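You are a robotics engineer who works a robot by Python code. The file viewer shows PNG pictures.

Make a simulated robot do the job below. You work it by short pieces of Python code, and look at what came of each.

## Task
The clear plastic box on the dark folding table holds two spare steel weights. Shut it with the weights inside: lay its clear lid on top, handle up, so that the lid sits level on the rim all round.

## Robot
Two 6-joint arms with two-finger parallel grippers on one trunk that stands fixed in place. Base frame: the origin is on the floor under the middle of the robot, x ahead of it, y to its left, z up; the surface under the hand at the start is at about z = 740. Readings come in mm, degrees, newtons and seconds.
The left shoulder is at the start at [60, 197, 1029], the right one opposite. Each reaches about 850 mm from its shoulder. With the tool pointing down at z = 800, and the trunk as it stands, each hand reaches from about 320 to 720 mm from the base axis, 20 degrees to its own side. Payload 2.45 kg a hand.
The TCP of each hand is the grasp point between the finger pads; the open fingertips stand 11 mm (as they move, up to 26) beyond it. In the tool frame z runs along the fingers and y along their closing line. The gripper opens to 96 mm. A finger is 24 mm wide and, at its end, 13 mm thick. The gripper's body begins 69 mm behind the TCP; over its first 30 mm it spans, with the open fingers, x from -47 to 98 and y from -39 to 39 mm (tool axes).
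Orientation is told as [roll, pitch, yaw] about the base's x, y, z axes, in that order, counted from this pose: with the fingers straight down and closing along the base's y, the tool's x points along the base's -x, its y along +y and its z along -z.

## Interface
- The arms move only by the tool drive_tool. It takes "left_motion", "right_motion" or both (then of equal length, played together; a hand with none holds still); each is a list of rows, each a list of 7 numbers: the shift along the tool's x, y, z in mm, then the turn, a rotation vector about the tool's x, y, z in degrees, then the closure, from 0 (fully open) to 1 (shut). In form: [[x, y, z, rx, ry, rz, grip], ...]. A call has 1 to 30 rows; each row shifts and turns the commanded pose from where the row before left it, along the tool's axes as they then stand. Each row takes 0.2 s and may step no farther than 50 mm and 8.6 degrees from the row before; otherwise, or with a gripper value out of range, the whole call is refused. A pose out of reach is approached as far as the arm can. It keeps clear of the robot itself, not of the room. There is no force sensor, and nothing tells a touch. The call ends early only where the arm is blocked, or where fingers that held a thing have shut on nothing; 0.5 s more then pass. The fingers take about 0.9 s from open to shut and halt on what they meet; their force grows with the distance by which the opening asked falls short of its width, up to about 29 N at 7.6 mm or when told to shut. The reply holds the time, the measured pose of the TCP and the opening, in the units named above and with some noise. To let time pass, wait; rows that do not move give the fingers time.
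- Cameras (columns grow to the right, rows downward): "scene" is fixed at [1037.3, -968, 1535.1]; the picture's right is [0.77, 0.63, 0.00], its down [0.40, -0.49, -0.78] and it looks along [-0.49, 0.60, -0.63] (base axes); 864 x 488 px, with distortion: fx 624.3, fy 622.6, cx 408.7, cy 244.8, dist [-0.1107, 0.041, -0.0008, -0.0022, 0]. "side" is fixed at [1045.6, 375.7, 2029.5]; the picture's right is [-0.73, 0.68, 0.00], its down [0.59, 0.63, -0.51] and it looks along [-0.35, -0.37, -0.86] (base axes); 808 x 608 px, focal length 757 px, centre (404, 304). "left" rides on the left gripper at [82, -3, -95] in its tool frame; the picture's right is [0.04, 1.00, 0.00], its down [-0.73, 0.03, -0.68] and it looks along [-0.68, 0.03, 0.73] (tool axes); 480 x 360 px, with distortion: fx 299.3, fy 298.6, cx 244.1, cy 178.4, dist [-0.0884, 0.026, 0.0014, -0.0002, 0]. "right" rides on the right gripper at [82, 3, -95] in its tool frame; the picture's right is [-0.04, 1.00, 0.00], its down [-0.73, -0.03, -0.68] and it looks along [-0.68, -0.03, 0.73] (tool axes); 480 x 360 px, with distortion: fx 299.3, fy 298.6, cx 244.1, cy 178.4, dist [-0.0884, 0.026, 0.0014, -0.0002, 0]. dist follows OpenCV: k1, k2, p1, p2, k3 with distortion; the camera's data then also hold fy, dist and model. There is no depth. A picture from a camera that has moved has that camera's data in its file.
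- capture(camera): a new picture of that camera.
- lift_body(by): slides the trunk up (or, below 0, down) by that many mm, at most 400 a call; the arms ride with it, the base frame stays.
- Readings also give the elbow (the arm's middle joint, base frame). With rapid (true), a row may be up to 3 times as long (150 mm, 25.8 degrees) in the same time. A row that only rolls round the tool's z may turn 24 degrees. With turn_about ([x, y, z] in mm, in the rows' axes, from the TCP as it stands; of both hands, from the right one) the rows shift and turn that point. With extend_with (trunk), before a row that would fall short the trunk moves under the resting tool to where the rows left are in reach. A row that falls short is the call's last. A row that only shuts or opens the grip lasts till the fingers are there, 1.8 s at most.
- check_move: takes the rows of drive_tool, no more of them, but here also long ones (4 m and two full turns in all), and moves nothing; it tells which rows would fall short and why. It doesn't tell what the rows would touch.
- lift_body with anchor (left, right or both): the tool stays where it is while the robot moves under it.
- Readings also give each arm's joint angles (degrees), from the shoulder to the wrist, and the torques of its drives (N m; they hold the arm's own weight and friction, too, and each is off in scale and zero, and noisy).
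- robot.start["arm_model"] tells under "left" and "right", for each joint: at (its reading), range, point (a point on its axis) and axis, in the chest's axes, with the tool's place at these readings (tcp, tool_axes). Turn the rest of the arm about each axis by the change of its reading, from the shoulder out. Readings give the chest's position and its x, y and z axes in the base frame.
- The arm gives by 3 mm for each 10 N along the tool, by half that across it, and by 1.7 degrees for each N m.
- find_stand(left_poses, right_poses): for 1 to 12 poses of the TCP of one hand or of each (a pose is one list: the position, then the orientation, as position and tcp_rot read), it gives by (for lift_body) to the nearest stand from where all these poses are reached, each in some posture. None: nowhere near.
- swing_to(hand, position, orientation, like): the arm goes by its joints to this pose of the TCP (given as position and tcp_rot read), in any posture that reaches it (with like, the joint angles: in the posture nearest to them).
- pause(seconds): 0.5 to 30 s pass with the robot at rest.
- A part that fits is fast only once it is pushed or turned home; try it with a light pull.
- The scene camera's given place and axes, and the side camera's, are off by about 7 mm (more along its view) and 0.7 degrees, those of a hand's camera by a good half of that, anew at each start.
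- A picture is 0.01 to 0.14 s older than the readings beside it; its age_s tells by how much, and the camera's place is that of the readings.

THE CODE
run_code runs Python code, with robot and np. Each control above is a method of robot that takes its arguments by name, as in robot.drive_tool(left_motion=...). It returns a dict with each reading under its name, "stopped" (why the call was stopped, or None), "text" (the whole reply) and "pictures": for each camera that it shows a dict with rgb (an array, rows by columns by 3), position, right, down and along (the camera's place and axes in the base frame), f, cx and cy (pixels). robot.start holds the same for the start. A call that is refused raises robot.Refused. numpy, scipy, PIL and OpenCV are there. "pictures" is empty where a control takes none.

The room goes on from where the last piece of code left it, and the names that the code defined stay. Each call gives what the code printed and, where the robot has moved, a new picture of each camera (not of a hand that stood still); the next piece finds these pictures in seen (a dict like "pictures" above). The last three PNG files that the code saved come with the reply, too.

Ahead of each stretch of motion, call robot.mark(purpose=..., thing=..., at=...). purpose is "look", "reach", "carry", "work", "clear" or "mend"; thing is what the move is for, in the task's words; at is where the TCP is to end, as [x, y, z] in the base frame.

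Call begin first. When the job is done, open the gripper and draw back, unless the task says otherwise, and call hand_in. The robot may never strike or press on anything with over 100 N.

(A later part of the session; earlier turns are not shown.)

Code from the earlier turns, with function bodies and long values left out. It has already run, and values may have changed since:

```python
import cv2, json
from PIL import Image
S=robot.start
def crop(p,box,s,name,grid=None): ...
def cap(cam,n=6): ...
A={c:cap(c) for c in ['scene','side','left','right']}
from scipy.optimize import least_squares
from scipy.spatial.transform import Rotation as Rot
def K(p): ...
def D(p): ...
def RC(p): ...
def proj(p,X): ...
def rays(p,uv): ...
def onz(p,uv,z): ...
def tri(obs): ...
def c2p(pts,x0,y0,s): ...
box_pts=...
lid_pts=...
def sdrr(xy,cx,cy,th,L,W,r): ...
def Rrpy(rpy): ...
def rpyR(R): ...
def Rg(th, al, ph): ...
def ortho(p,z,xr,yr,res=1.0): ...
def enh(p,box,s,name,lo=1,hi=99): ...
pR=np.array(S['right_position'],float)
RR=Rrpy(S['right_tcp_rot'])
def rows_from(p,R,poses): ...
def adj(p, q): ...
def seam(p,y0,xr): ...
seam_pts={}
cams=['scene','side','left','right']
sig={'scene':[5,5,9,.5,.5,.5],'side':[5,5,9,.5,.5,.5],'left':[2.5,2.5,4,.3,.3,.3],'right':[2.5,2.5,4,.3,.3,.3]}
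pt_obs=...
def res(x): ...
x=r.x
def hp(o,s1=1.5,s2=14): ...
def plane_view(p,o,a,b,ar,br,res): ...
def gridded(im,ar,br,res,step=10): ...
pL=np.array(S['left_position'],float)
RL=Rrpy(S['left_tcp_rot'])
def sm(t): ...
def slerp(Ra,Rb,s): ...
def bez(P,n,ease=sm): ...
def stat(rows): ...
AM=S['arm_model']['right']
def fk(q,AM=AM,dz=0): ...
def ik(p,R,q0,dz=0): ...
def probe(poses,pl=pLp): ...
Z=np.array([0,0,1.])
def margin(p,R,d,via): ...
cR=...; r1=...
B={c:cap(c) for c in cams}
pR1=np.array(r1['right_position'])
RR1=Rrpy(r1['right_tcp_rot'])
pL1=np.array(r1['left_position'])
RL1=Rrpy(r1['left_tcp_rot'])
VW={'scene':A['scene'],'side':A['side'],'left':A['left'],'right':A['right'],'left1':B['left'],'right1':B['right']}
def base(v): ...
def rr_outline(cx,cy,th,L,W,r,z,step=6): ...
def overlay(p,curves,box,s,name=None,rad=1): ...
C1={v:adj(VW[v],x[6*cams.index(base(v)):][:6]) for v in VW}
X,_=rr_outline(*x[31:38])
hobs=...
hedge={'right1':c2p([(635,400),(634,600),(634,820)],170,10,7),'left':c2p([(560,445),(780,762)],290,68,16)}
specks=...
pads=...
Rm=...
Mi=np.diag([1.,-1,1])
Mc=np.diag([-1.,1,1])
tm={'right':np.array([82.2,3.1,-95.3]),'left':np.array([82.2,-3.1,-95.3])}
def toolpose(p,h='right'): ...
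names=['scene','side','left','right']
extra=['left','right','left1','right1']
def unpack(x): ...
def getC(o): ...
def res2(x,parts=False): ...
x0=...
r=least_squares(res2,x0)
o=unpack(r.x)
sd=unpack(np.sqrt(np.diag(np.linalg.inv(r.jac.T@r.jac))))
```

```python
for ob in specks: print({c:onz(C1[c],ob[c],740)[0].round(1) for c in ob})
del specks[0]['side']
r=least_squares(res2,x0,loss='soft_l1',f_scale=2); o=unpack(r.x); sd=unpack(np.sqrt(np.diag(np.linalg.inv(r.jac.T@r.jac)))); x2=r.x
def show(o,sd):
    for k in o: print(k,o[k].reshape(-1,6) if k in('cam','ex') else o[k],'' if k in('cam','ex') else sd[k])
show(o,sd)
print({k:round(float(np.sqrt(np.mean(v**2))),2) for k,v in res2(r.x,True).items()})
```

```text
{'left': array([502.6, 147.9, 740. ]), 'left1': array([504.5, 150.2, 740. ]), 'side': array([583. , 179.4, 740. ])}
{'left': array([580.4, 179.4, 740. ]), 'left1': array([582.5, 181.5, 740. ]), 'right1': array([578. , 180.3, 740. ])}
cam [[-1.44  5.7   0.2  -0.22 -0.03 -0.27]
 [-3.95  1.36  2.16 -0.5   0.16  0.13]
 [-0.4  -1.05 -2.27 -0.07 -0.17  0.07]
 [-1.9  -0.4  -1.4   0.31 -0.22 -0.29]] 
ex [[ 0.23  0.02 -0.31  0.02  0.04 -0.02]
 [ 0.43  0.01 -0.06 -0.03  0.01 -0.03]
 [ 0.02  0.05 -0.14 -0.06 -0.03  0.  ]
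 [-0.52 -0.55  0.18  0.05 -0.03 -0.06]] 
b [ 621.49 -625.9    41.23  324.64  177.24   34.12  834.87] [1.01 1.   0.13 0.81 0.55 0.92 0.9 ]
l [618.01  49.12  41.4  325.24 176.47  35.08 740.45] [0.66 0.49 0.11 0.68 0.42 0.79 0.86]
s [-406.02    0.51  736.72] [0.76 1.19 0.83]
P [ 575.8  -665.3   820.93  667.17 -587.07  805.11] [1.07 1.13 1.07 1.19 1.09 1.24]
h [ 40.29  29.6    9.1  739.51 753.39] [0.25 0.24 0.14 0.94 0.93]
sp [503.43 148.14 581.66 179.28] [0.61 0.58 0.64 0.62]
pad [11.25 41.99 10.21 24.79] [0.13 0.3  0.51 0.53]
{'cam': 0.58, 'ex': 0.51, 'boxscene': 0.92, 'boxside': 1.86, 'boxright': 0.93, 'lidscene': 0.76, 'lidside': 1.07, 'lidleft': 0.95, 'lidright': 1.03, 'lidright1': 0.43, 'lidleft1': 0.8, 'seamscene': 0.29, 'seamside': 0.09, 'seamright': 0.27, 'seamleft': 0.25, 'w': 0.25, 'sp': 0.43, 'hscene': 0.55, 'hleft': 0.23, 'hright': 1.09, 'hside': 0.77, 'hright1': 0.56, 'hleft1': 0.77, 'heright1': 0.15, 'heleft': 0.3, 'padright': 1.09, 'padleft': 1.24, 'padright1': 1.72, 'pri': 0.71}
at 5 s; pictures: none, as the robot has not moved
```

```python
specks[1]['side']=c2p([(836,796)],380,310,6)
print(res2(x2,True)['padright1'].reshape(-1,2).T,res2(x2,True)['padright'].reshape(-1,2).T,sep='\n')
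C=getC(o); zt=o['s'][2]
xr,yr=(450,1150),(-800,560)
def validmask(v,C):
    p=dict(C[v]); rgb=p['rgb'].astype(int); m=np.ones(rgb.shape[:2],np.uint8)*255
    m[:3]=0;m[-3:]=0;m[:,:3]=0;m[:,-3:]=0
    if base(v) in('left','right'):
        if v=='right1': polys=[[(180,112),(222,112),(222,225),(200,300),(310,300),(280,225),(280,110),(322,110),(362,180),(368,310),(440,360),(70,360),(140,305),(142,180)]]
        else: polys=[[(100,125),(145,122),(160,180),(135,255),(165,298),(345,298),(365,255),(335,180),(352,125),(398,125),(425,190),(466,205),(466,250),(400,325),(440,360),(70,360),(100,318),(35,235),(35,195),(75,190)]]
        cv2.fillPoly(m,[np.array(q) for q in polys],0)
    p['rgb']=m; M=ortho(p,zt,xr,yr,1)>250
    im=ortho(C[v],zt,xr,yr,1).astype(np.float32); b=cv2.GaussianBlur(im,(0,0),3)
    M&=(b[...,2]>b[...,0]*1.07)&(b[...,2]>b[...,1]*1.01)&(b.mean(2)<165)
    return M,hp(im,1.2,8)
MH={v:validmask(v,C) for v in C}
tex=[]
import itertools
for v1,v2 in itertools.combinations(C,2):
    M=MH[v1][0]&MH[v2][0];a=MH[v1][1];b=MH[v2][1];X1=[];X2=[]
    for i in range(0,M.shape[0]-70,45):
        for j in range(0,M.shape[1]-70,45):
            if not M[i:i+68,j:j+68].all(): continue
            cc=cv2.matchTemplate(b[i:i+68,j:j+68],a[i+4:i+64,j+4:j+64],cv2.TM_CCOEFF_NORMED)
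            k,l_=np.unravel_index(cc.argmax(),cc.shape)
            if cc.max()<.7 or k in(0,8) or l_ in(0,8): continue
            f=lambda m,c,p:.5*(m-p)/(m-2*c+p)
            d=np.array([k-4+f(*cc[k-1:k+2,l_]),l_-4+f(*cc[k,l_-1:l_+2]),0]); X=np.array([xr[0]+i+33.5,yr[0]+j+33.5,zt])
            X1.append(X);X2.append(X+d)
    if X1:
        d=np.array(X2)-X1; print(v1,v2,len(X1),d.mean(0),d.std(0)); tex.append((v1,proj(C[v1],X1),v2,proj(C[v2],X2)))
def finger_curves(p,R,w,tip):
    out=[]
    for s in(-1,1):
        t=np.radians(np.arange(-90,91,15))
        for sx in(-12,12):
            X=np.c_[np.full(len(t),sx),s*(w/2+7.3)+5.5*np.sin(t),tip-5.5+5.5*np.cos(t)]; out.append((X@R.T+p,(255,0,0)))
        X=np.c_[np.arange(-11,12,2),np.full(12,s*w/2),np.full(12,tip-.9)]; out.append((X@R.T+p,(255,255,0)))
    return out
def handle_curves(l,h):
    u=np.array([np.cos(np.radians(l[2])),np.sin(np.radians(l[2])),0]);v=np.array([-u[1],u[0],0]);lf,lt,hw,zf,ztop=h
    s=np.arange(-lf,lf+.1,lf/20);z=np.interp(s,[-lf,-lt,lt,lf],[zf,ztop,ztop,zf])
    return [(np.r_[l[:2],0]+s[:,None]*u+k*hw*v+z[:,None]*Z,(0,255,0)) for k in(-1,1)]
cv=finger_curves(*toolpose(B['right']),33.7,25.6)+handle_curves(o['l'],o['h'])
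def withimg(p,q): p=dict(p);p['rgb']=q['rgb'];p['rgbf']=q.get('rgbf',q['rgb'].astype(float));return p
a=overlay(withimg(C['scene'],B['scene']),cv,(535,175,585,225),16,None,2)
b=overlay(C['left1'],cv,(0,115,80,195),10,None,2)
c=overlay(withimg(C['side'],B['side']),cv,(425,360,505,440),10,None,2)
d=overlay(C['right1'],cv,(170,15,330,175),5,None,2)
Image.fromarray(np.vstack([np.hstack([a,b]),np.hstack([c,d])])).save('a.png')
```

```text
[[ 3.78 -0.08  0.05  3.18 -2.85  0.77  0.79 -3.06]
 [ 0.25 -0.32 -1.56  0.68  0.51  0.08 -0.44  0.81]]
[[ 0.18 -1.56 -1.79  0.42 -0.84  1.6   2.   -1.31]
 [-0.78 -0.91 -0.49  0.43  0.33 -0.46  0.54  1.28]]
scene side 53 [0.   0.63 0.  ] [1.79 1.12 0.  ]
scene left 24 [ 0.03 -0.01  0.  ] [0.66 0.23 0.  ]
scene right 31 [-0.35 -0.28  0.  ] [0.73 0.5  0.  ]
scene left1 33 [ 1.02 -0.6   0.  ] [0.67 0.49 0.  ]
scene right1 6 [2.07 0.28 0.  ] [0.75 0.52 0.  ]
side left 7 [ 1.83 -1.56  0.  ] [1.08 0.9  0.  ]
side right 65 [ 0.12 -0.63  0.  ] [0.85 1.29 0.  ]
side left1 23 [-0.07 -1.83  0.  ] [1.2  0.73 0.  ]
side right1 1 [-2.57  2.45  0.  ] [0. 0. 0.]
left right 8 [-1.03  0.33  0.  ] [1.19 0.61 0.  ]
left right1 6 [ 2.26 -0.    0.  ] [0.61 0.2  0.  ]
at 5 s; pictures: a.png
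```

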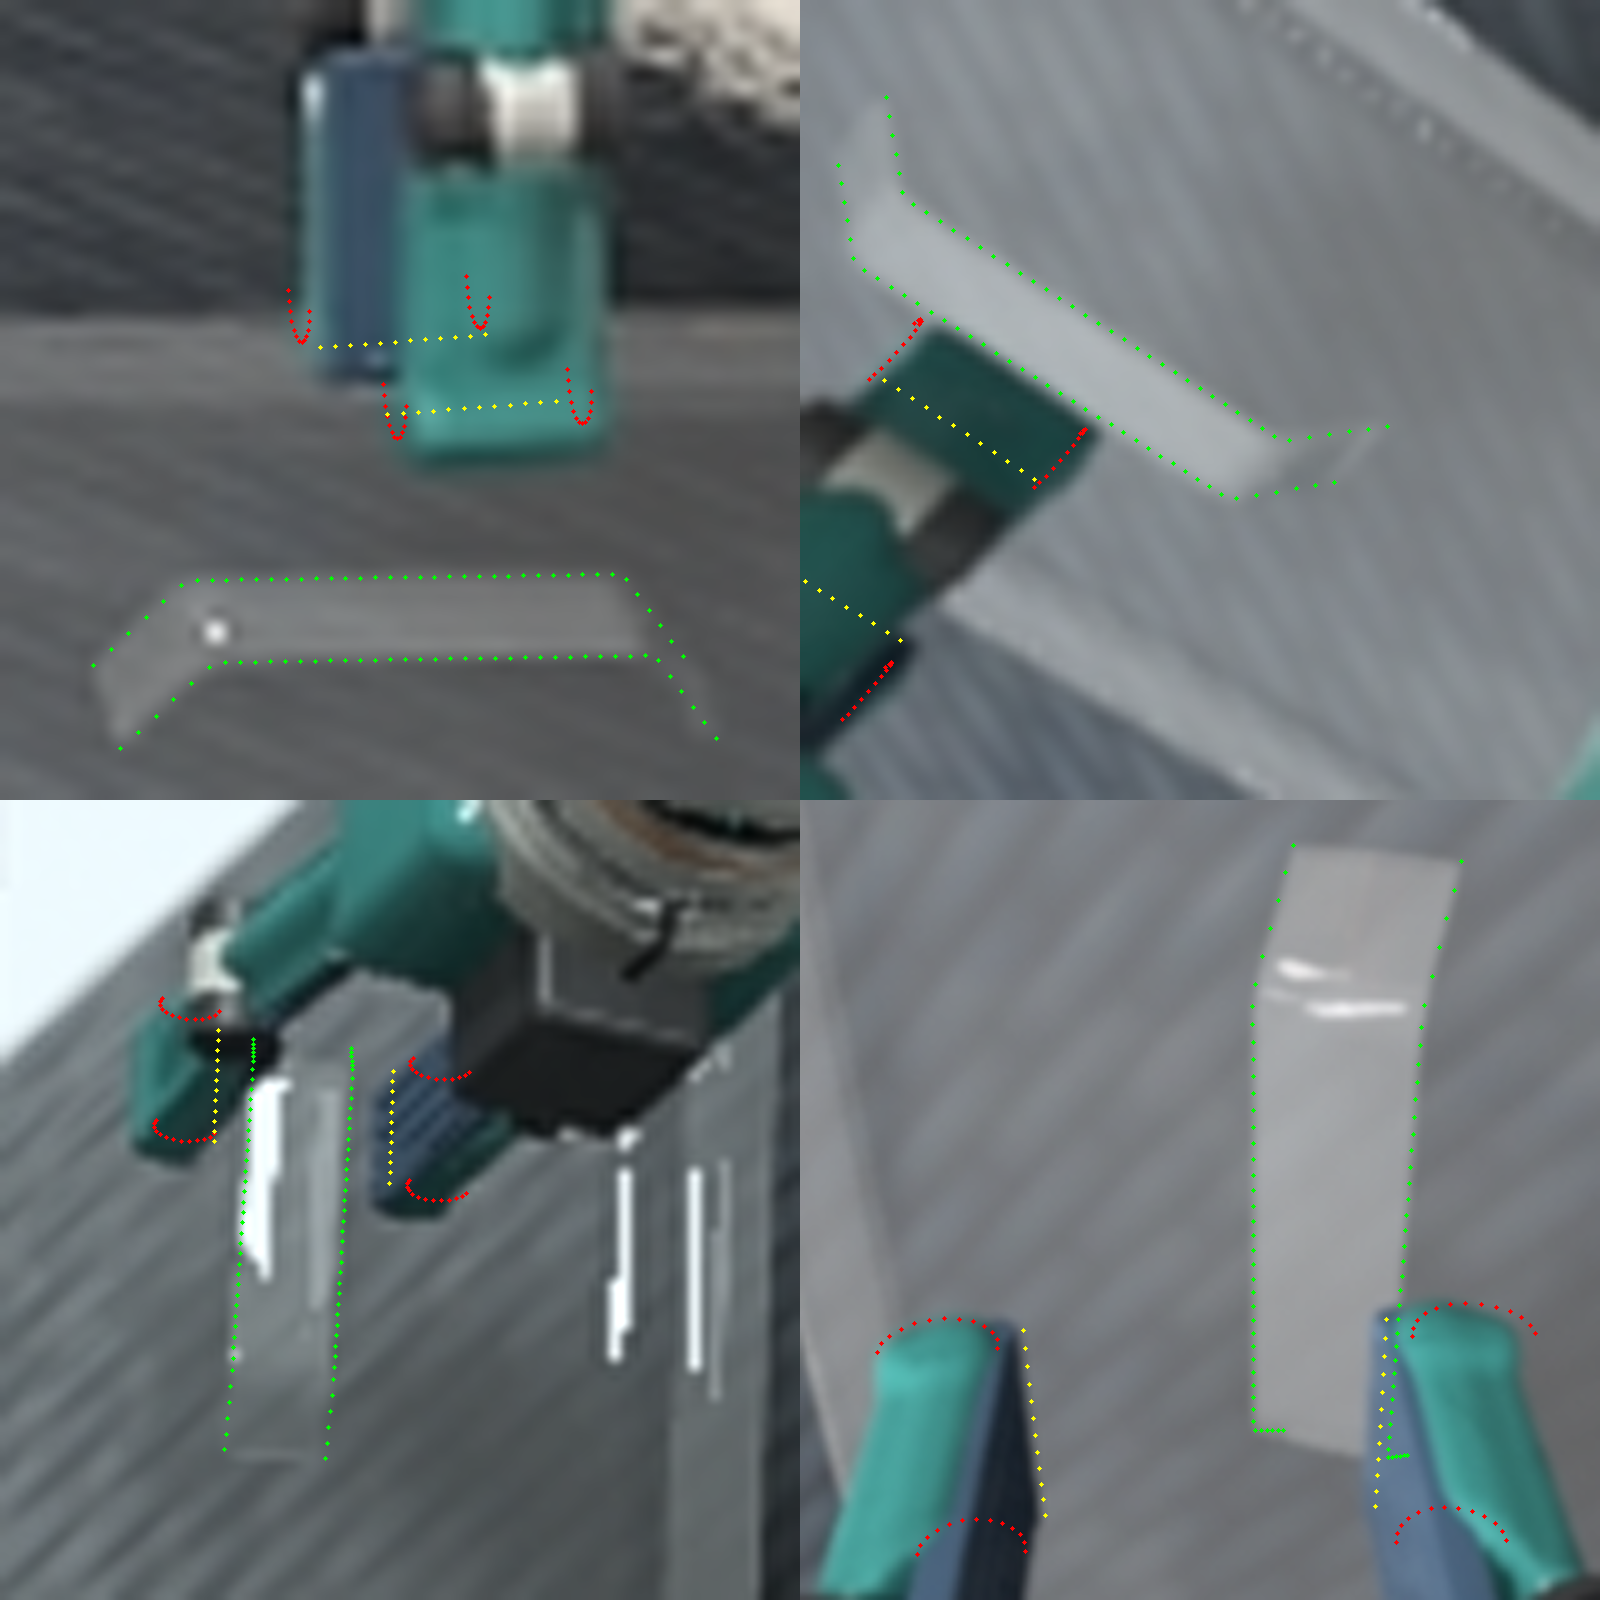

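```python
p1,R1=toolpose(B['right'])
fobs=[]
for c,Xt,dpx in [('scene',[11,16.85,24.7],np.array([13,35])/16),('scene',[12,-24,25.6],np.array([14,30])/16),('scene',[-12,-24,25.6],np.array([15,32])/16),
 ('left1',[12,28,24],np.array([14,4])/10),('left1',[-12,28,24],np.array([14,3])/10),
 ('side',[-11,16.85,24.7],np.array([-16,18])/10),('side',[-12,24,25.6],np.array([-19,18])/10),('side',[-12,-24,25.6],np.array([-18,21])/10)]:
    fobs.append((c,'right1',np.array(Xt,float),proj(C[c],R1@Xt+p1)[0]+dpx))
def unpack(x):
    o={};i=0
    for k,n in [('cam',24),('ex',6*len(extra)),('b',7),('l',7),('s',3),('P',6),('h',5),('sp',4),('pad',8)]: o[k]=x[i:i+n];i+=n
    return o
def res3(x,parts=False):
    o=unpack(x);C=getC(o);b,l=o['b'],o['l'];sy,sk,zt=o['s'];r={}
    r['cam']=o['cam']/np.concatenate([sig[c] for c in names]); r['ex']=o['ex']/np.tile([.6,.6,.6,.08,.08,.08],len(extra))
    for c in box_pts: r['box'+c]=sdrr(onz(C[c],box_pts[c],b[6]),*b[:6])/1.2
    for c in lid_pts: r['lid'+c]=sdrr(onz(C[c],lid_pts[c],l[6]),*l[:6])/1.0
    for c in seam_pts:
        X=onz(C[c],seam_pts[c],zt); r['seam'+c]=(X[:,1]-sy-sk*(X[:,0]-800)/1000)/1.0
    r['w']=np.concatenate([(proj(C[c],X)-ob[c]).ravel()/0.4 for ob,X in zip(pt_obs,o['P'].reshape(2,3)) for c in ob])
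    r['sp']=np.concatenate([(proj(C[c],np.r_[X,zt+.3])-ob[c]).ravel()/0.3 for ob,X in zip(specks,o['sp'].reshape(2,2)) for c in ob])
    u=np.array([np.cos(np.radians(l[2])),np.sin(np.radians(l[2])),0]);v=np.array([-u[1],u[0],0]);lf,lt,hw,zf,ztop=o['h']
    for c in hobs:
        r['h'+c]=np.concatenate([(proj(C[c],np.r_[l[:2],zf if k=='f' else ztop]+su*(lf if k=='f' else lt)*u+sv*hw*v)-uv).ravel()/(.8 if c in('right1','right2') else .4) for (k,su,sv),uv in hobs[c]])
    for c in hedge: r['he'+c]=(np.abs((onz(C[c],hedge[c],ztop)-np.r_[l[:2],0])@v)-hw)/.4
    phw,Lp,z96,z33,a1,a2,b1,b2=o['pad']
    for c,(w,uv) in pads.items():
        p,R=toolpose(VW[c],base(c)); z,e1,e2=(z96,a1,a2) if w>90 else (z33,b1,b2)
        X=np.array([[sx*phw,s*(w/2+(e1 if top else e2)),z-top*Lp] for s in(-1,1) for sx,top in [(1,1),(1,0),(-1,0),(-1,1)]])
        r['pad'+c]=(proj(adj(VW[c],o['cam'][6*names.index(base(c)):][:6]),X@R.T+p)-uv).ravel()/1.0
    fo=[]
    for c,vw,Xt,uv in fobs:
        p,R=toolpose(adj(VW[vw],o['ex'][6*extra.index(vw):][:6])); fo.append((proj(C[c],R@(Xt+[0,0,z33-24.7])+p)[0]-uv)/.35)
    r['f']=np.concatenate(fo)
    r['rd']=np.concatenate([(toolpose(adj(VW[vw],o['ex'][6*extra.index(vw):][:6]),base(vw))[0]-q)/.6 for vw,q in reads.items()])
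    for c1,u1,c2,u2 in tex: r['t'+c1+c2]=((onz(C[c1],u1,zt)-onz(C[c2],u2,zt))[:,:2]/[2.5,1.5]).ravel()
    r['pri']=np.array([(zt-740)/3,(z96-10.2)/.7,(z33-24.7)/.8,(phw-11.8)/.5,sk/1.5,a1/1.,a2/1.,b1/1.,b2/1.])
    return r if parts else np.concatenate(list(r.values()))
reads={'left':pL,'right':pR,'left1':pL1,'right1':pR1}
r=least_squares(res3,np.r_[x2,0,0,0,0],loss='soft_l1',f_scale=2); o=unpack(r.x); sd=unpack(np.sqrt(np.diag(np.linalg.inv(r.jac.T@r.jac)))); x3=r.x
show(o,sd); print({k:round(float(np.sqrt(np.mean(v**2))),2) for k,v in res3(r.x,True).items()})
C=getC(o); pT,RT=toolpose(adj(VW['right1'],o['ex'][18:24])); print(pT,rpyR(RT))
```

```text
cam [[-3.09  3.97 -0.04 -0.18 -0.03 -0.17]
 [-0.16  1.37  2.62 -0.39  0.05  0.07]
 [-0.33 -0.96 -4.94 -0.02 -0.21  0.1 ]
 [-1.73 -0.42 -4.56  0.31 -0.28 -0.18]] 
ex [[ 0.15 -0.48 -0.09 -0.    0.05  0.06]
 [ 1.17 -0.15 -0.05 -0.02 -0.04 -0.13]
 [ 0.86  0.24 -0.37  0.   -0.03 -0.07]
 [-0.59 -0.45  0.99  0.08  0.04  0.04]] 
b [ 619.22 -626.12   41.24  324.83  177.67   34.16  836.89] [0.73 0.87 0.17 0.83 0.64 1.28 0.72]
l [615.88  48.83  41.34 324.88 176.29  34.8  742.24] [0.45 0.41 0.11 0.65 0.44 0.94 0.7 ]
s [-406.32    0.66  738.38] [0.66 1.06 0.68]
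P [ 573.54 -665.53  823.12  665.15 -587.5   807.51] [0.84 0.97 0.9  0.91 0.95 1.11]
h [ 40.26  29.6    9.15 741.31 755.25] [0.24 0.26 0.14 0.76 0.75]
sp [501.52 148.18 580.12 179.2 ] [0.51 0.51 0.52 0.52]
pad [11.5  42.5  10.23 25.27  1.58  0.22  1.68  0.2 ] [0.12 0.28 0.52 0.54 0.25 0.25 0.21 0.25]
{'cam': 0.59, 'ex': 0.85, 'boxscene': 0.71, 'boxside': 1.19, 'boxright': 0.64, 'lidscene': 0.63, 'lidside': 0.89, 'lidleft': 0.82, 'lidright': 0.92, 'lidright1': 0.39, 'lidleft1': 1.01, 'seamscene': 0.31, 'seamside': 0.35, 'seamright': 0.35, 'seamleft': 0.78, 'w': 0.53, 'sp': 0.66, 'hscene': 0.45, 'hleft': 0.26, 'hright': 0.98, 'hside': 1.2, 'hright1': 0.64, 'hleft1': 0.93, 'heright1': 0.23, 'heleft': 0.33, 'padright': 0.49, 'padleft': 0.38, 'padright1': 0.36, 'f': 0.58, 'rd': 0.98, 'tsceneside': 0.55, 'tsceneleft': 0.2, 'tsceneright': 0.34, 'tsceneleft1': 0.18, 'tsceneright1': 0.31, 'tsideleft': 0.57, 'tsideright': 0.49, 'tsideleft1': 0.47, 'tsideright1': 0.99, 'tleftright': 0.18, 'tleftright1': 0.35, 'pri': 0.87}
[609.18  50.64 815.55] [-20.19  -3.49  42.76]
at 5 s; pictures: none, as the robot has not moved
```

```python
off=pT-cR[0]; print('true-commanded',off)
TH=41.35; U=np.array([np.cos(np.radians(TH)),np.sin(np.radians(TH)),0]); V=np.array([-U[1],U[0],0])
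RG=Rg(TH,19,4); H=np.array([615.9,48.8,753.75]); pG=H-3*U-19.7*RG[:,2]; print(pG)
tgt=pG+2.0*Z-off
n=7
Pr,e=bez([cR[0],tgt-26*RG[:,2],tgt-14*RG[:,2],tgt],n)
poses=[(Pr[i],slerp(cR[1],RG,sm((i+1)/4)),0.66 if i<2 else 0.735) for i in range(n)]
def go(poses,check=True):
    global cR
    rows=rows_from(*cR,poses); print(stat(rows))
    if check:
        t=robot.check_move(right_motion=rows)['text']
        if 'every row' not in t: print('NOT MOVED',t); return None
    r=robot.drive_tool(right_motion=rows); cR=[np.array(poses[-1][0],float),poses[-1][1].copy()]
    print(r['stopped'],{k:v for k,v in r.items() if k.startswith('right_') or k in('time_s','chest position')}); print('commanded',cR[0],rpyR(cR[1]))
    return r
r2=go(poses)
B2={c:cap(c) for c in cams}
p2,R2=toolpose(B2['right']); print(p2,rpyR(R2))
def rcam(p): return adj(p,o['cam'][18:24])
def quad(Bx,cv,name='a.png'):
    a=overlay(withimg(C['scene'],Bx['scene']),cv,(535,180,585,230),16,None,2)
    b=overlay(withimg(C['left1'],Bx['left']),cv,(0,110,80,190),10,None,2)
    c=overlay(withimg(C['side'],Bx['side']),cv,(420,365,500,445),10,None,2)
    d=overlay(rcam(Bx['right']),cv,(170,45,330,205),5,None,2)
    Image.fromarray(np.vstack([np.hstack([a,b]),np.hstack([c,d])])).save(name)
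quad(B2,finger_curves(p2,R2,r2['right_grip_width'],26.2)+handle_curves(o['l'],o['h']))
```

```text
true-commanded [-0.59 -0.66  1.74]
[608.39  50.71 772.33]
(np.float64(9.1), np.float64(0.3))
None {'time_s': 6.8, 'right_position': [607.2, 51.2, 776.8], 'right_tcp_rot': [-18.7, -4.1, 42.6], 'right_grip_width': 25.5, 'right_joint angles': [-28.0, 76.1, 0.0, 61.1, -45.6, 53.1, 14.8], 'right_joint torques': [-5.29, -15.98, -0.2, -5.43, -0.17, -0.25, 0.03], 'right_elbow': [354.2, -64.8, 1125.9], 'chest position': [1.9, 0.3, 1028.1]}
commanded [608.97  51.38 772.59] [-19.04  -3.78  42.65]
[608.31  50.73 776.83] [-18.85  -3.91  42.55]
at 7 s; pictures: scene, right, side, a.png
```

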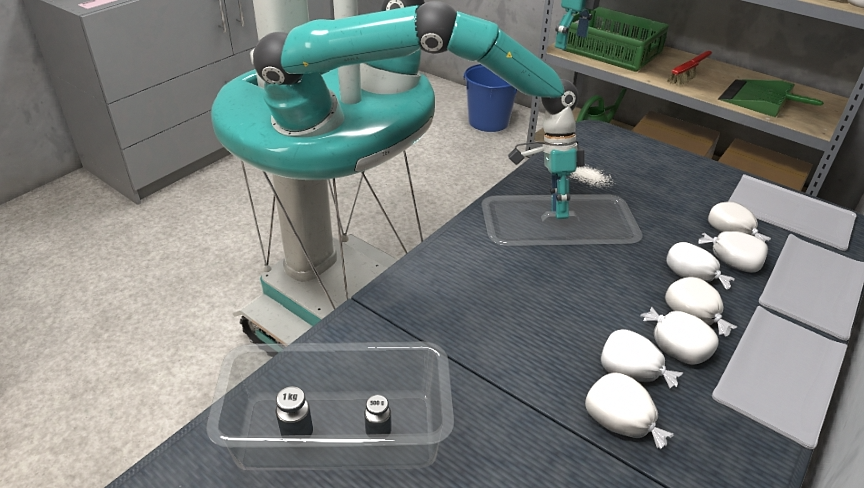

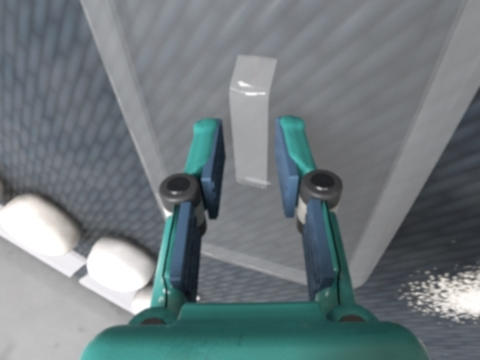

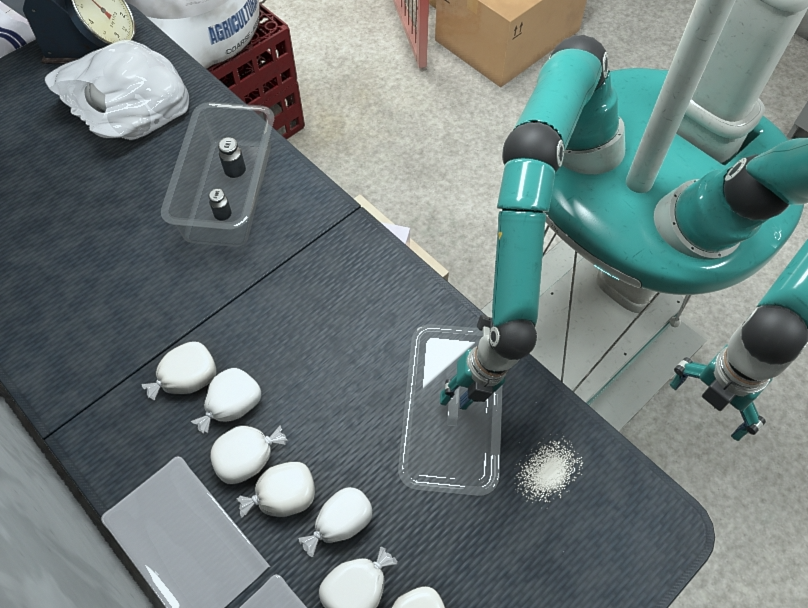

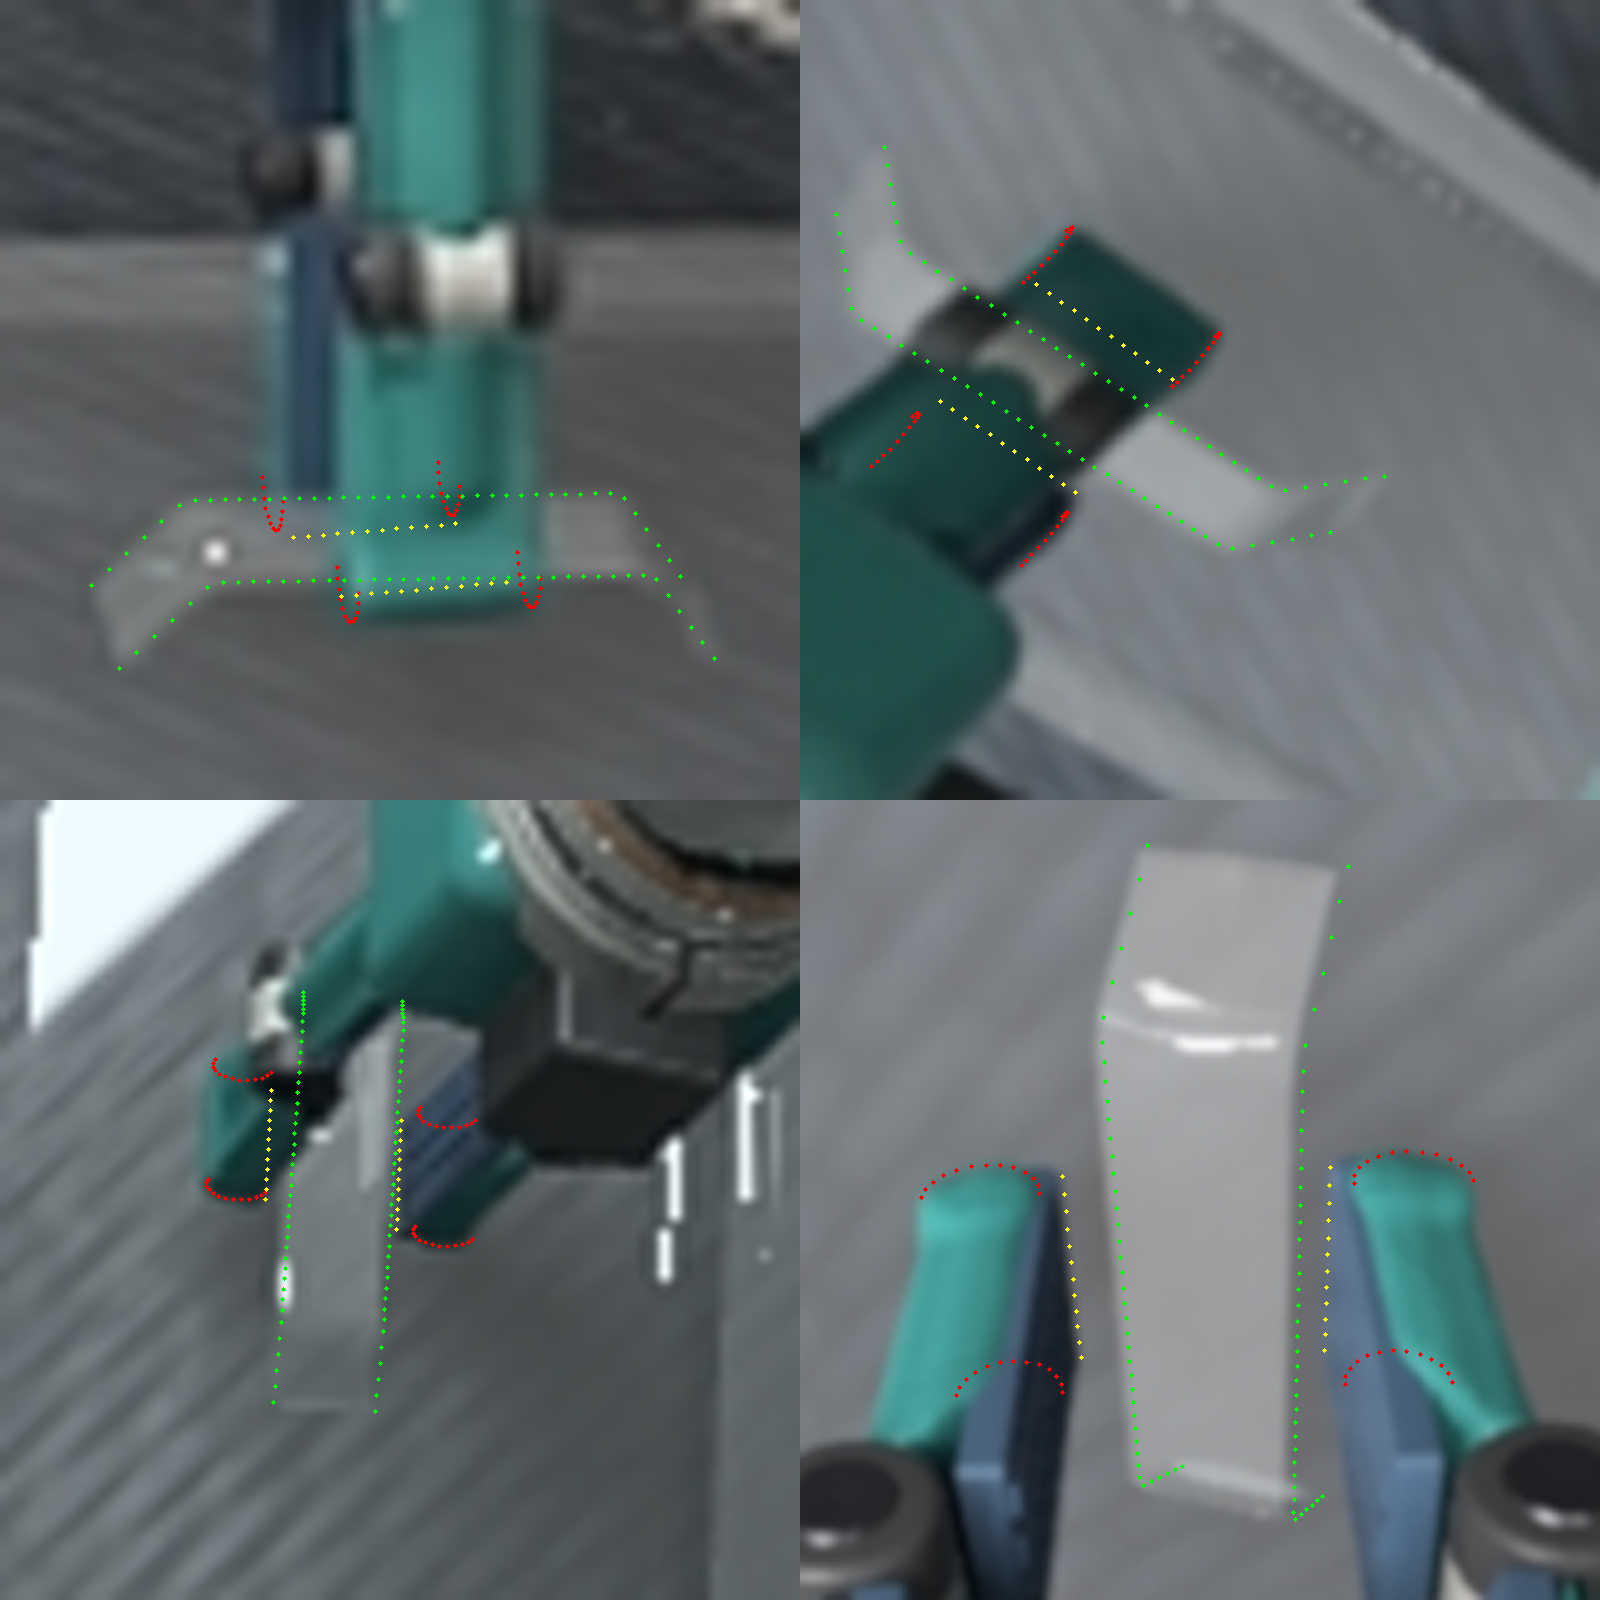

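```python
RG=Rg(TH,12,0.5); pG=H-3*U-20.3*RG[:,2]; print(pG)
tgt=pG-np.array([-0.6,-0.6,3.0])
robot.mark(purpose='reach',thing='clear lid (its handle)',at=[float(a) for a in pG.round(1)])
GH=1-13/96
poses=[(cR[0]+(tgt-cR[0])*sm((i+1)/4),slerp(cR[1],RG,sm((i+1)/4)),0.735) for i in range(4)]+[(tgt,RG,GH)]
r3=go(poses)
B3={c:cap(c) for c in cams}
p3,R3=toolpose(B3['right']); print(p3,rpyR(R3))
quad(B3,finger_curves(p3,R3,r3['right_grip_width'],26.2)+handle_curves(o['l'],o['h']))
```

```text
[610.73  49.87 773.61]
(np.float64(1.1), np.float64(2.7))
None {'time_s': 8.6, 'right_position': [610.7, 50.8, 775.6], 'right_tcp_rot': [-12.0, -0.7, 41.7], 'right_grip_width': 17.7, 'right_joint angles': [-25.9, 79.2, 0.0, 51.1, -34.6, 59.6, 3.5], 'right_joint torques': [-5.53, -15.9, -0.1, -5.66, -0.04, -0.41, -0.01], 'right_elbow': [362.9, -69.2, 1105.0], 'chest position': [1.9, 0.2, 1028.1]}
commanded [611.33  50.47 770.61] [-12.    -0.49  41.45]
[611.08  51.28 775.48] [-11.88  -0.69  41.54]
at 9 s; pictures: scene, right, side, a.png
```

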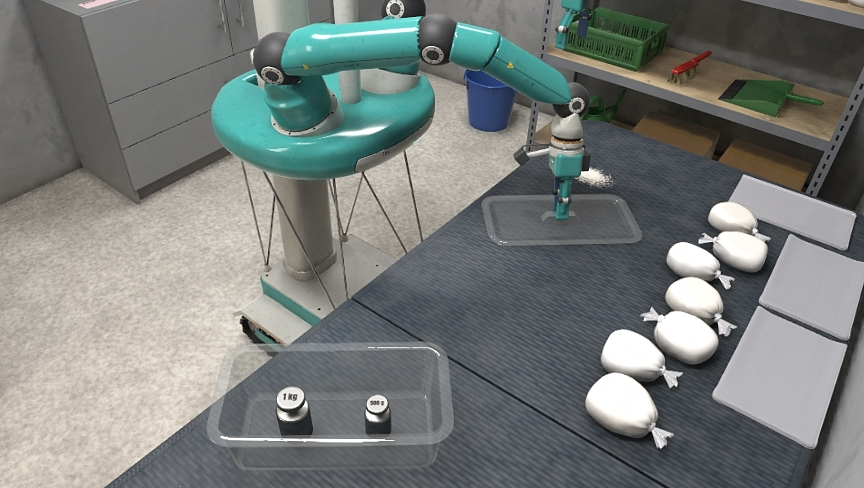

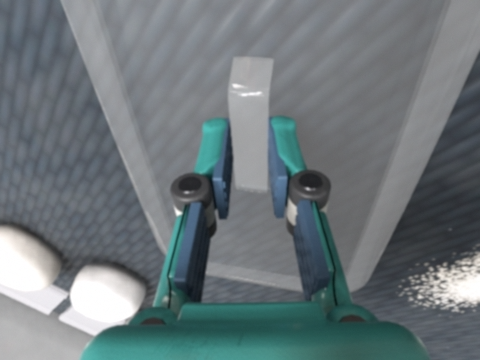

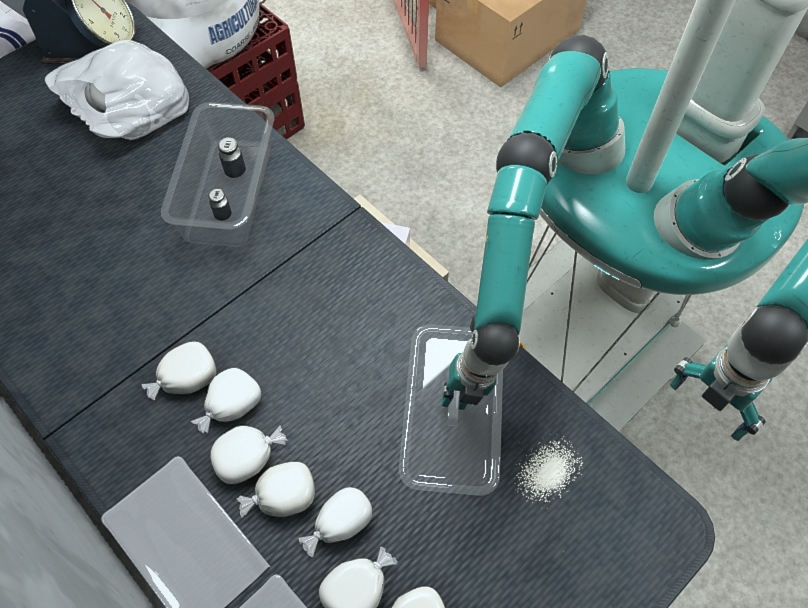

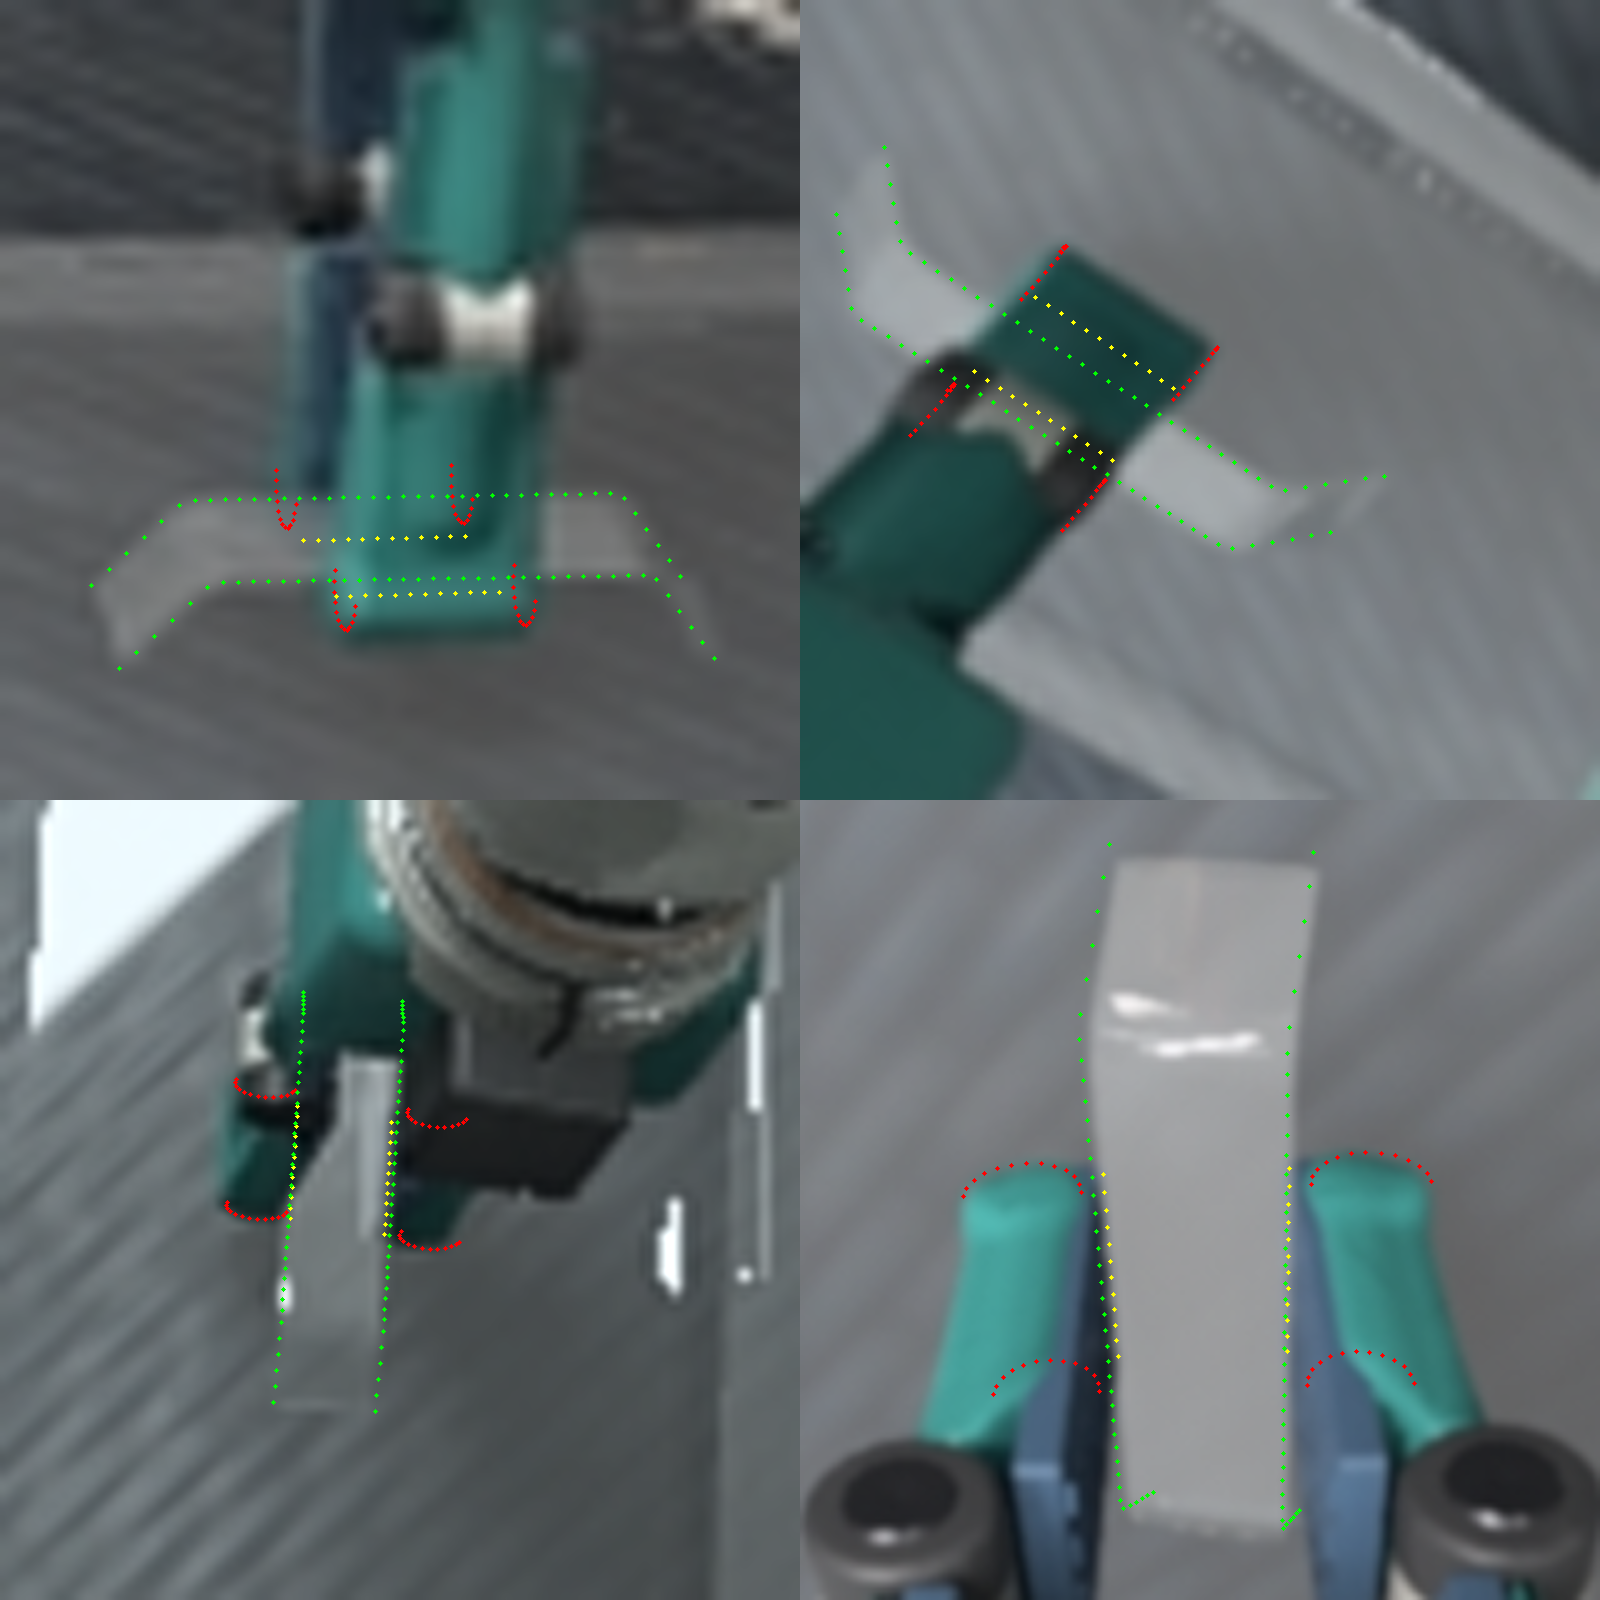

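```python
def axes_pts(q):
    T=np.eye(4);ax=[];pts=[]
    for i in range(7):
        a=np.array(AM['axis'][i]);p=np.array(AM['point'][i]); pts.append(T[:3,:3]@p+T[:3,3]);ax.append(T[:3,:3]@a)
        if np.linalg.norm(a)<.5: continue
        R=Rot.from_rotvec(a/np.linalg.norm(a)*np.radians(q[i]-AM['at'][i])).as_matrix()
        M=np.eye(4);M[:3,:3]=R;M[:3,3]=p-R@p;T=T@M
    return np.array(ax),np.array(pts)/1000,(T[:3,:3]@AM['tcp']+T[:3,3])/1000,(T[:3,:3]@np.array(AM['tool_axes']).T)[:,2]
def JT(ax,pts,X,upto=7): 
    J=np.cross(ax,X-pts);J[upto:]=0;return J
def grav(q,m=(2.2,1.2,1.4)):
    ax,pts,t,z=axes_pts(q);g=np.array([0,0,9.81])
    return JT(ax,pts,.35*pts[1]+.65*pts[3],2)@g*m[0]+JT(ax,pts,.45*pts[3]+.55*pts[5],5)@g*m[1]+JT(ax,pts,pts[5]+.1*z)@g*m[2]
for rr in [S,r1,r2,r3]:
    q=rr['right_joint angles']; print(np.array(rr['right_joint torques']),grav(q))
def force(rr,ref):
    q=rr['right_joint angles']; d=np.array(rr['right_joint torques'])-grav(q)-(np.array(ref['right_joint torques'])-grav(ref['right_joint angles']))
    ax,pts,t,z=axes_pts(q);J=-JT(ax,pts,t+.025*z); w=np.array([1,1,0,1.5,4,4,0])
    F=np.linalg.lstsq(J*w[:,None],d*w,rcond=None)[0]; return F,d,J@F
print(force(r2,r1));print(force(r3,r1))
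for rr in [S,r1,r2,r3]: print(fk(rr['right_joint angles'])[0],rr['right_position'],rr['chest axes'][0])
a=enh(B2['right'],(190,85,330,215),6,None);b=enh(B3['right'],(190,85,330,215),6,None)
Image.fromarray(np.hstack([a,b])).save('a.png')
a=enh(B2['left'],(0,110,84,190),10,None);b=enh(B3['left'],(0,110,84,190),10,None)
Image.fromarray(np.hstack([a,b])).save('b.png')
```

```text
[-2.98 -8.15 -0.19 -6.32  0.13 -0.1   0.07] [-2.66 -8.19  0.   -5.44  0.06 -0.    0.  ]
[ -6.11 -17.94  -0.08  -5.88  -0.24   0.03   0.01] [ -5.4  -16.94   0.    -5.13  -0.35   0.03   0.  ]
[ -5.29 -15.98  -0.2   -5.43  -0.17  -0.25   0.03] [ -5.46 -17.05   0.    -4.96  -0.3    0.02   0.  ]
[ -5.53 -15.9   -0.1   -5.66  -0.04  -0.41  -0.01] [ -5.66 -17.42   0.    -5.13  -0.19  -0.     0.  ]
(array([-1.77, -0.22,  4.15]), array([ 0.88,  2.07, -0.12,  0.28,  0.03, -0.27,  0.02]), array([ 0.91,  1.86,  0.  ,  0.49,  0.02, -0.3 , -0.  ]))
(array([-1.94, -0.66,  4.78]), array([ 0.83,  2.52, -0.02,  0.22,  0.04, -0.41, -0.02]), array([ 0.83,  2.19,  0.  ,  0.57,  0.02, -0.45, -0.  ]))
[ 395.58 -364.73 1088.54] [395.1, -364.4, 1086.2] [1.0, -0.0004, -0.0006]
[610.18  51.47 817.4 ] [609.5, 52.0, 815.4] [1.0, -0.0003, -0.0005]
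[609.33  51.67 778.68] [607.2, 51.2, 776.8] [1.0, -0.0002, -0.0002]
[612.75  51.21 777.44] [610.7, 50.8, 775.6] [1.0, -0.0001, -0.0001]
at 9 s; pictures: a.png, b.png
```

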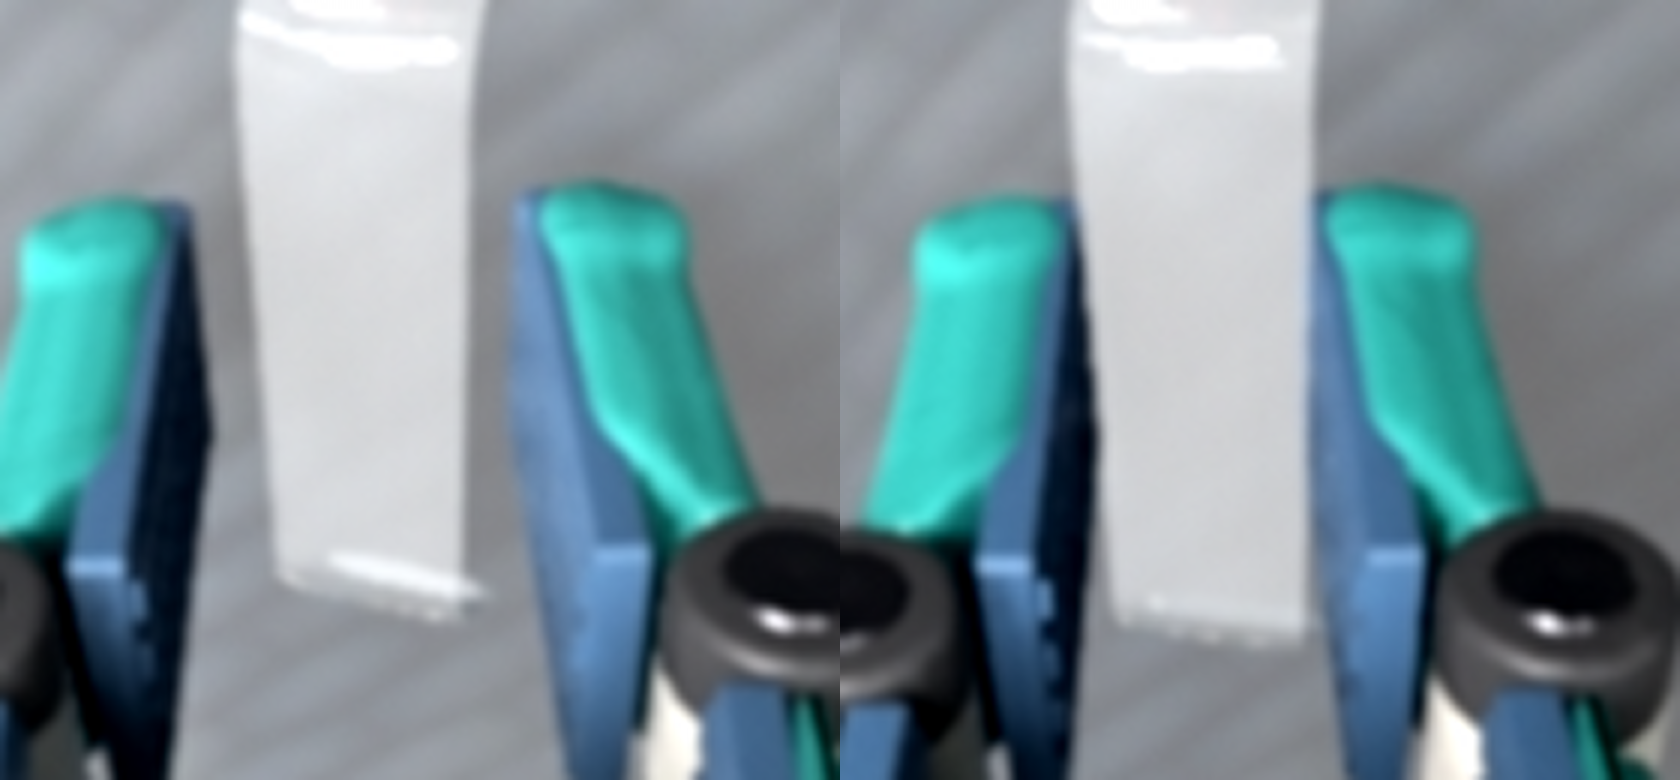

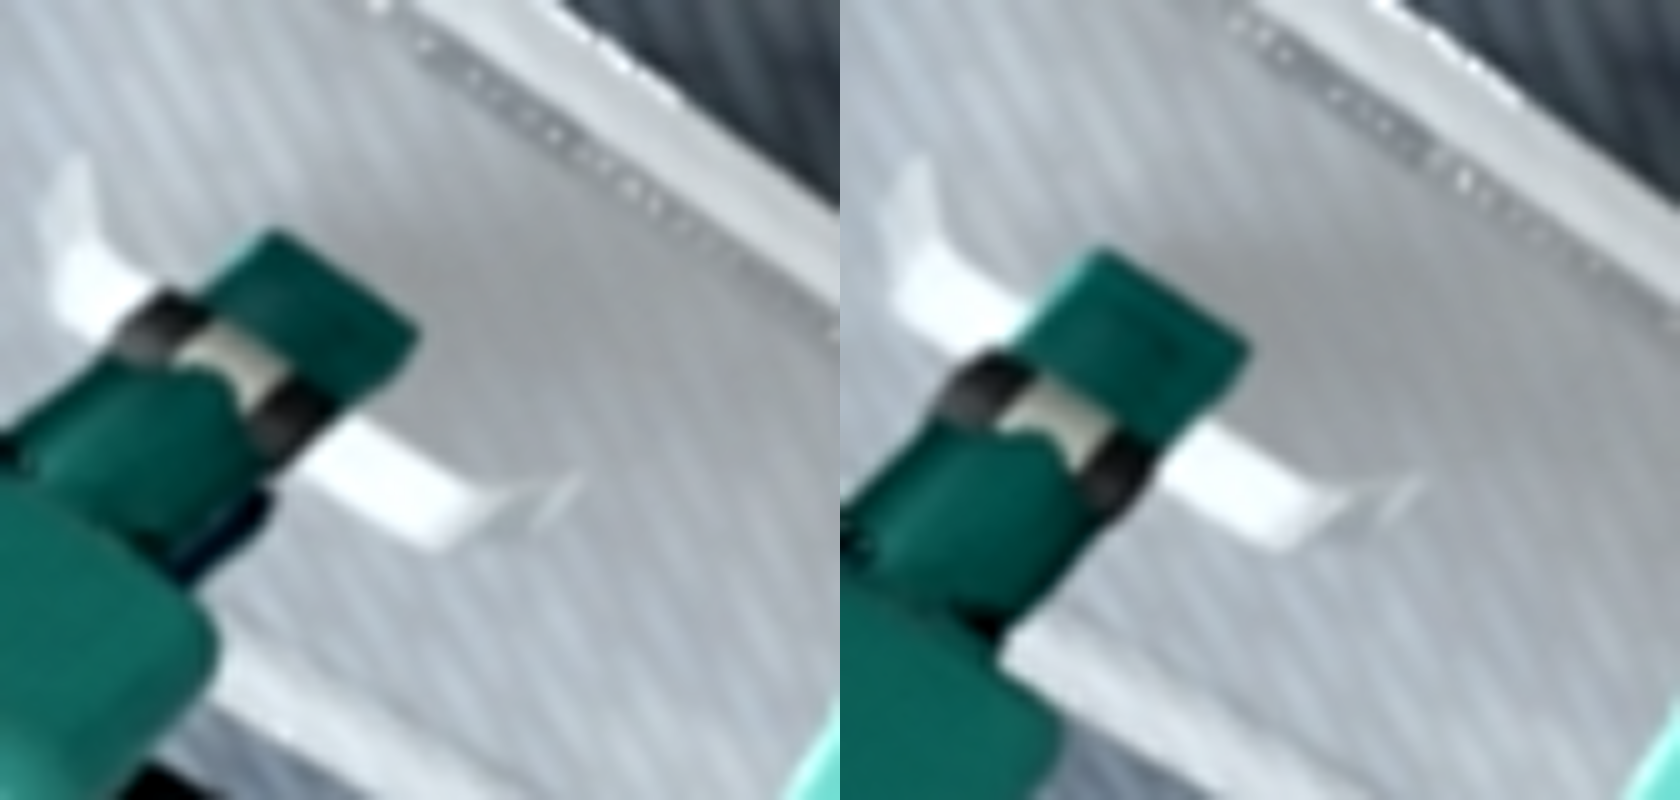

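```python
robot.mark(purpose='carry',thing='clear lid, onto the clear plastic box',at=[614.5,-621.0,872.0])
p0=cR[0].copy()
poses=[(p0+np.array([0,-4*(s**2),32*s]),RG,GH) for s in sm(np.arange(1,5)/4)]
r4=go(poses)
import time
B4={c:cap(c,3) for c in ['right','scene','side','left']}
p4,R4=toolpose(B4['right']); print(p4,rpyR(R4),force(r4,r1)[0])
time.sleep(1.0)
B4b=cap('right',3)
ims=[cv2.resize(b['rgb'][0:320,40:470],None,fx=2,fy=2,interpolation=cv2.INTER_CUBIC) for b in (B3['right'],B4['right'])]
df=[cv2.resize(np.clip(128+4*(a['rgbf']-b['rgbf']),0,255).astype(np.uint8)[0:320,40:470],None,fx=2,fy=2) for a,b in ((B4['right'],B3['right']),(B4b,B4['right']))]
Image.fromarray(np.vstack([np.hstack(ims),np.hstack(df)])).save('a.png')
```

```text
(np.float64(11.2), np.float64(0.0))
None {'time_s': 9.8, 'right_position': [610.9, 46.7, 804.8], 'right_tcp_rot': [-11.9, -0.6, 41.5], 'right_grip_width': 17.7, 'right_joint angles': [-26.4, 75.6, 0.0, 52.9, -33.8, 61.5, 2.6], 'right_joint torques': [-6.35, -19.79, -0.32, -6.42, -0.28, -0.08, 0.07], 'right_elbow': [358.0, -76.1, 1126.6], 'chest position': [2.6, 0.4, 1028.0]}
commanded [611.33  46.47 802.61] [-12.    -0.49  41.45]
[611.33  46.64 805.69] [-11.93  -0.75  41.5 ] [-0.54  0.28 -1.89]
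at 10 s; pictures: scene, right, side, a.png
```

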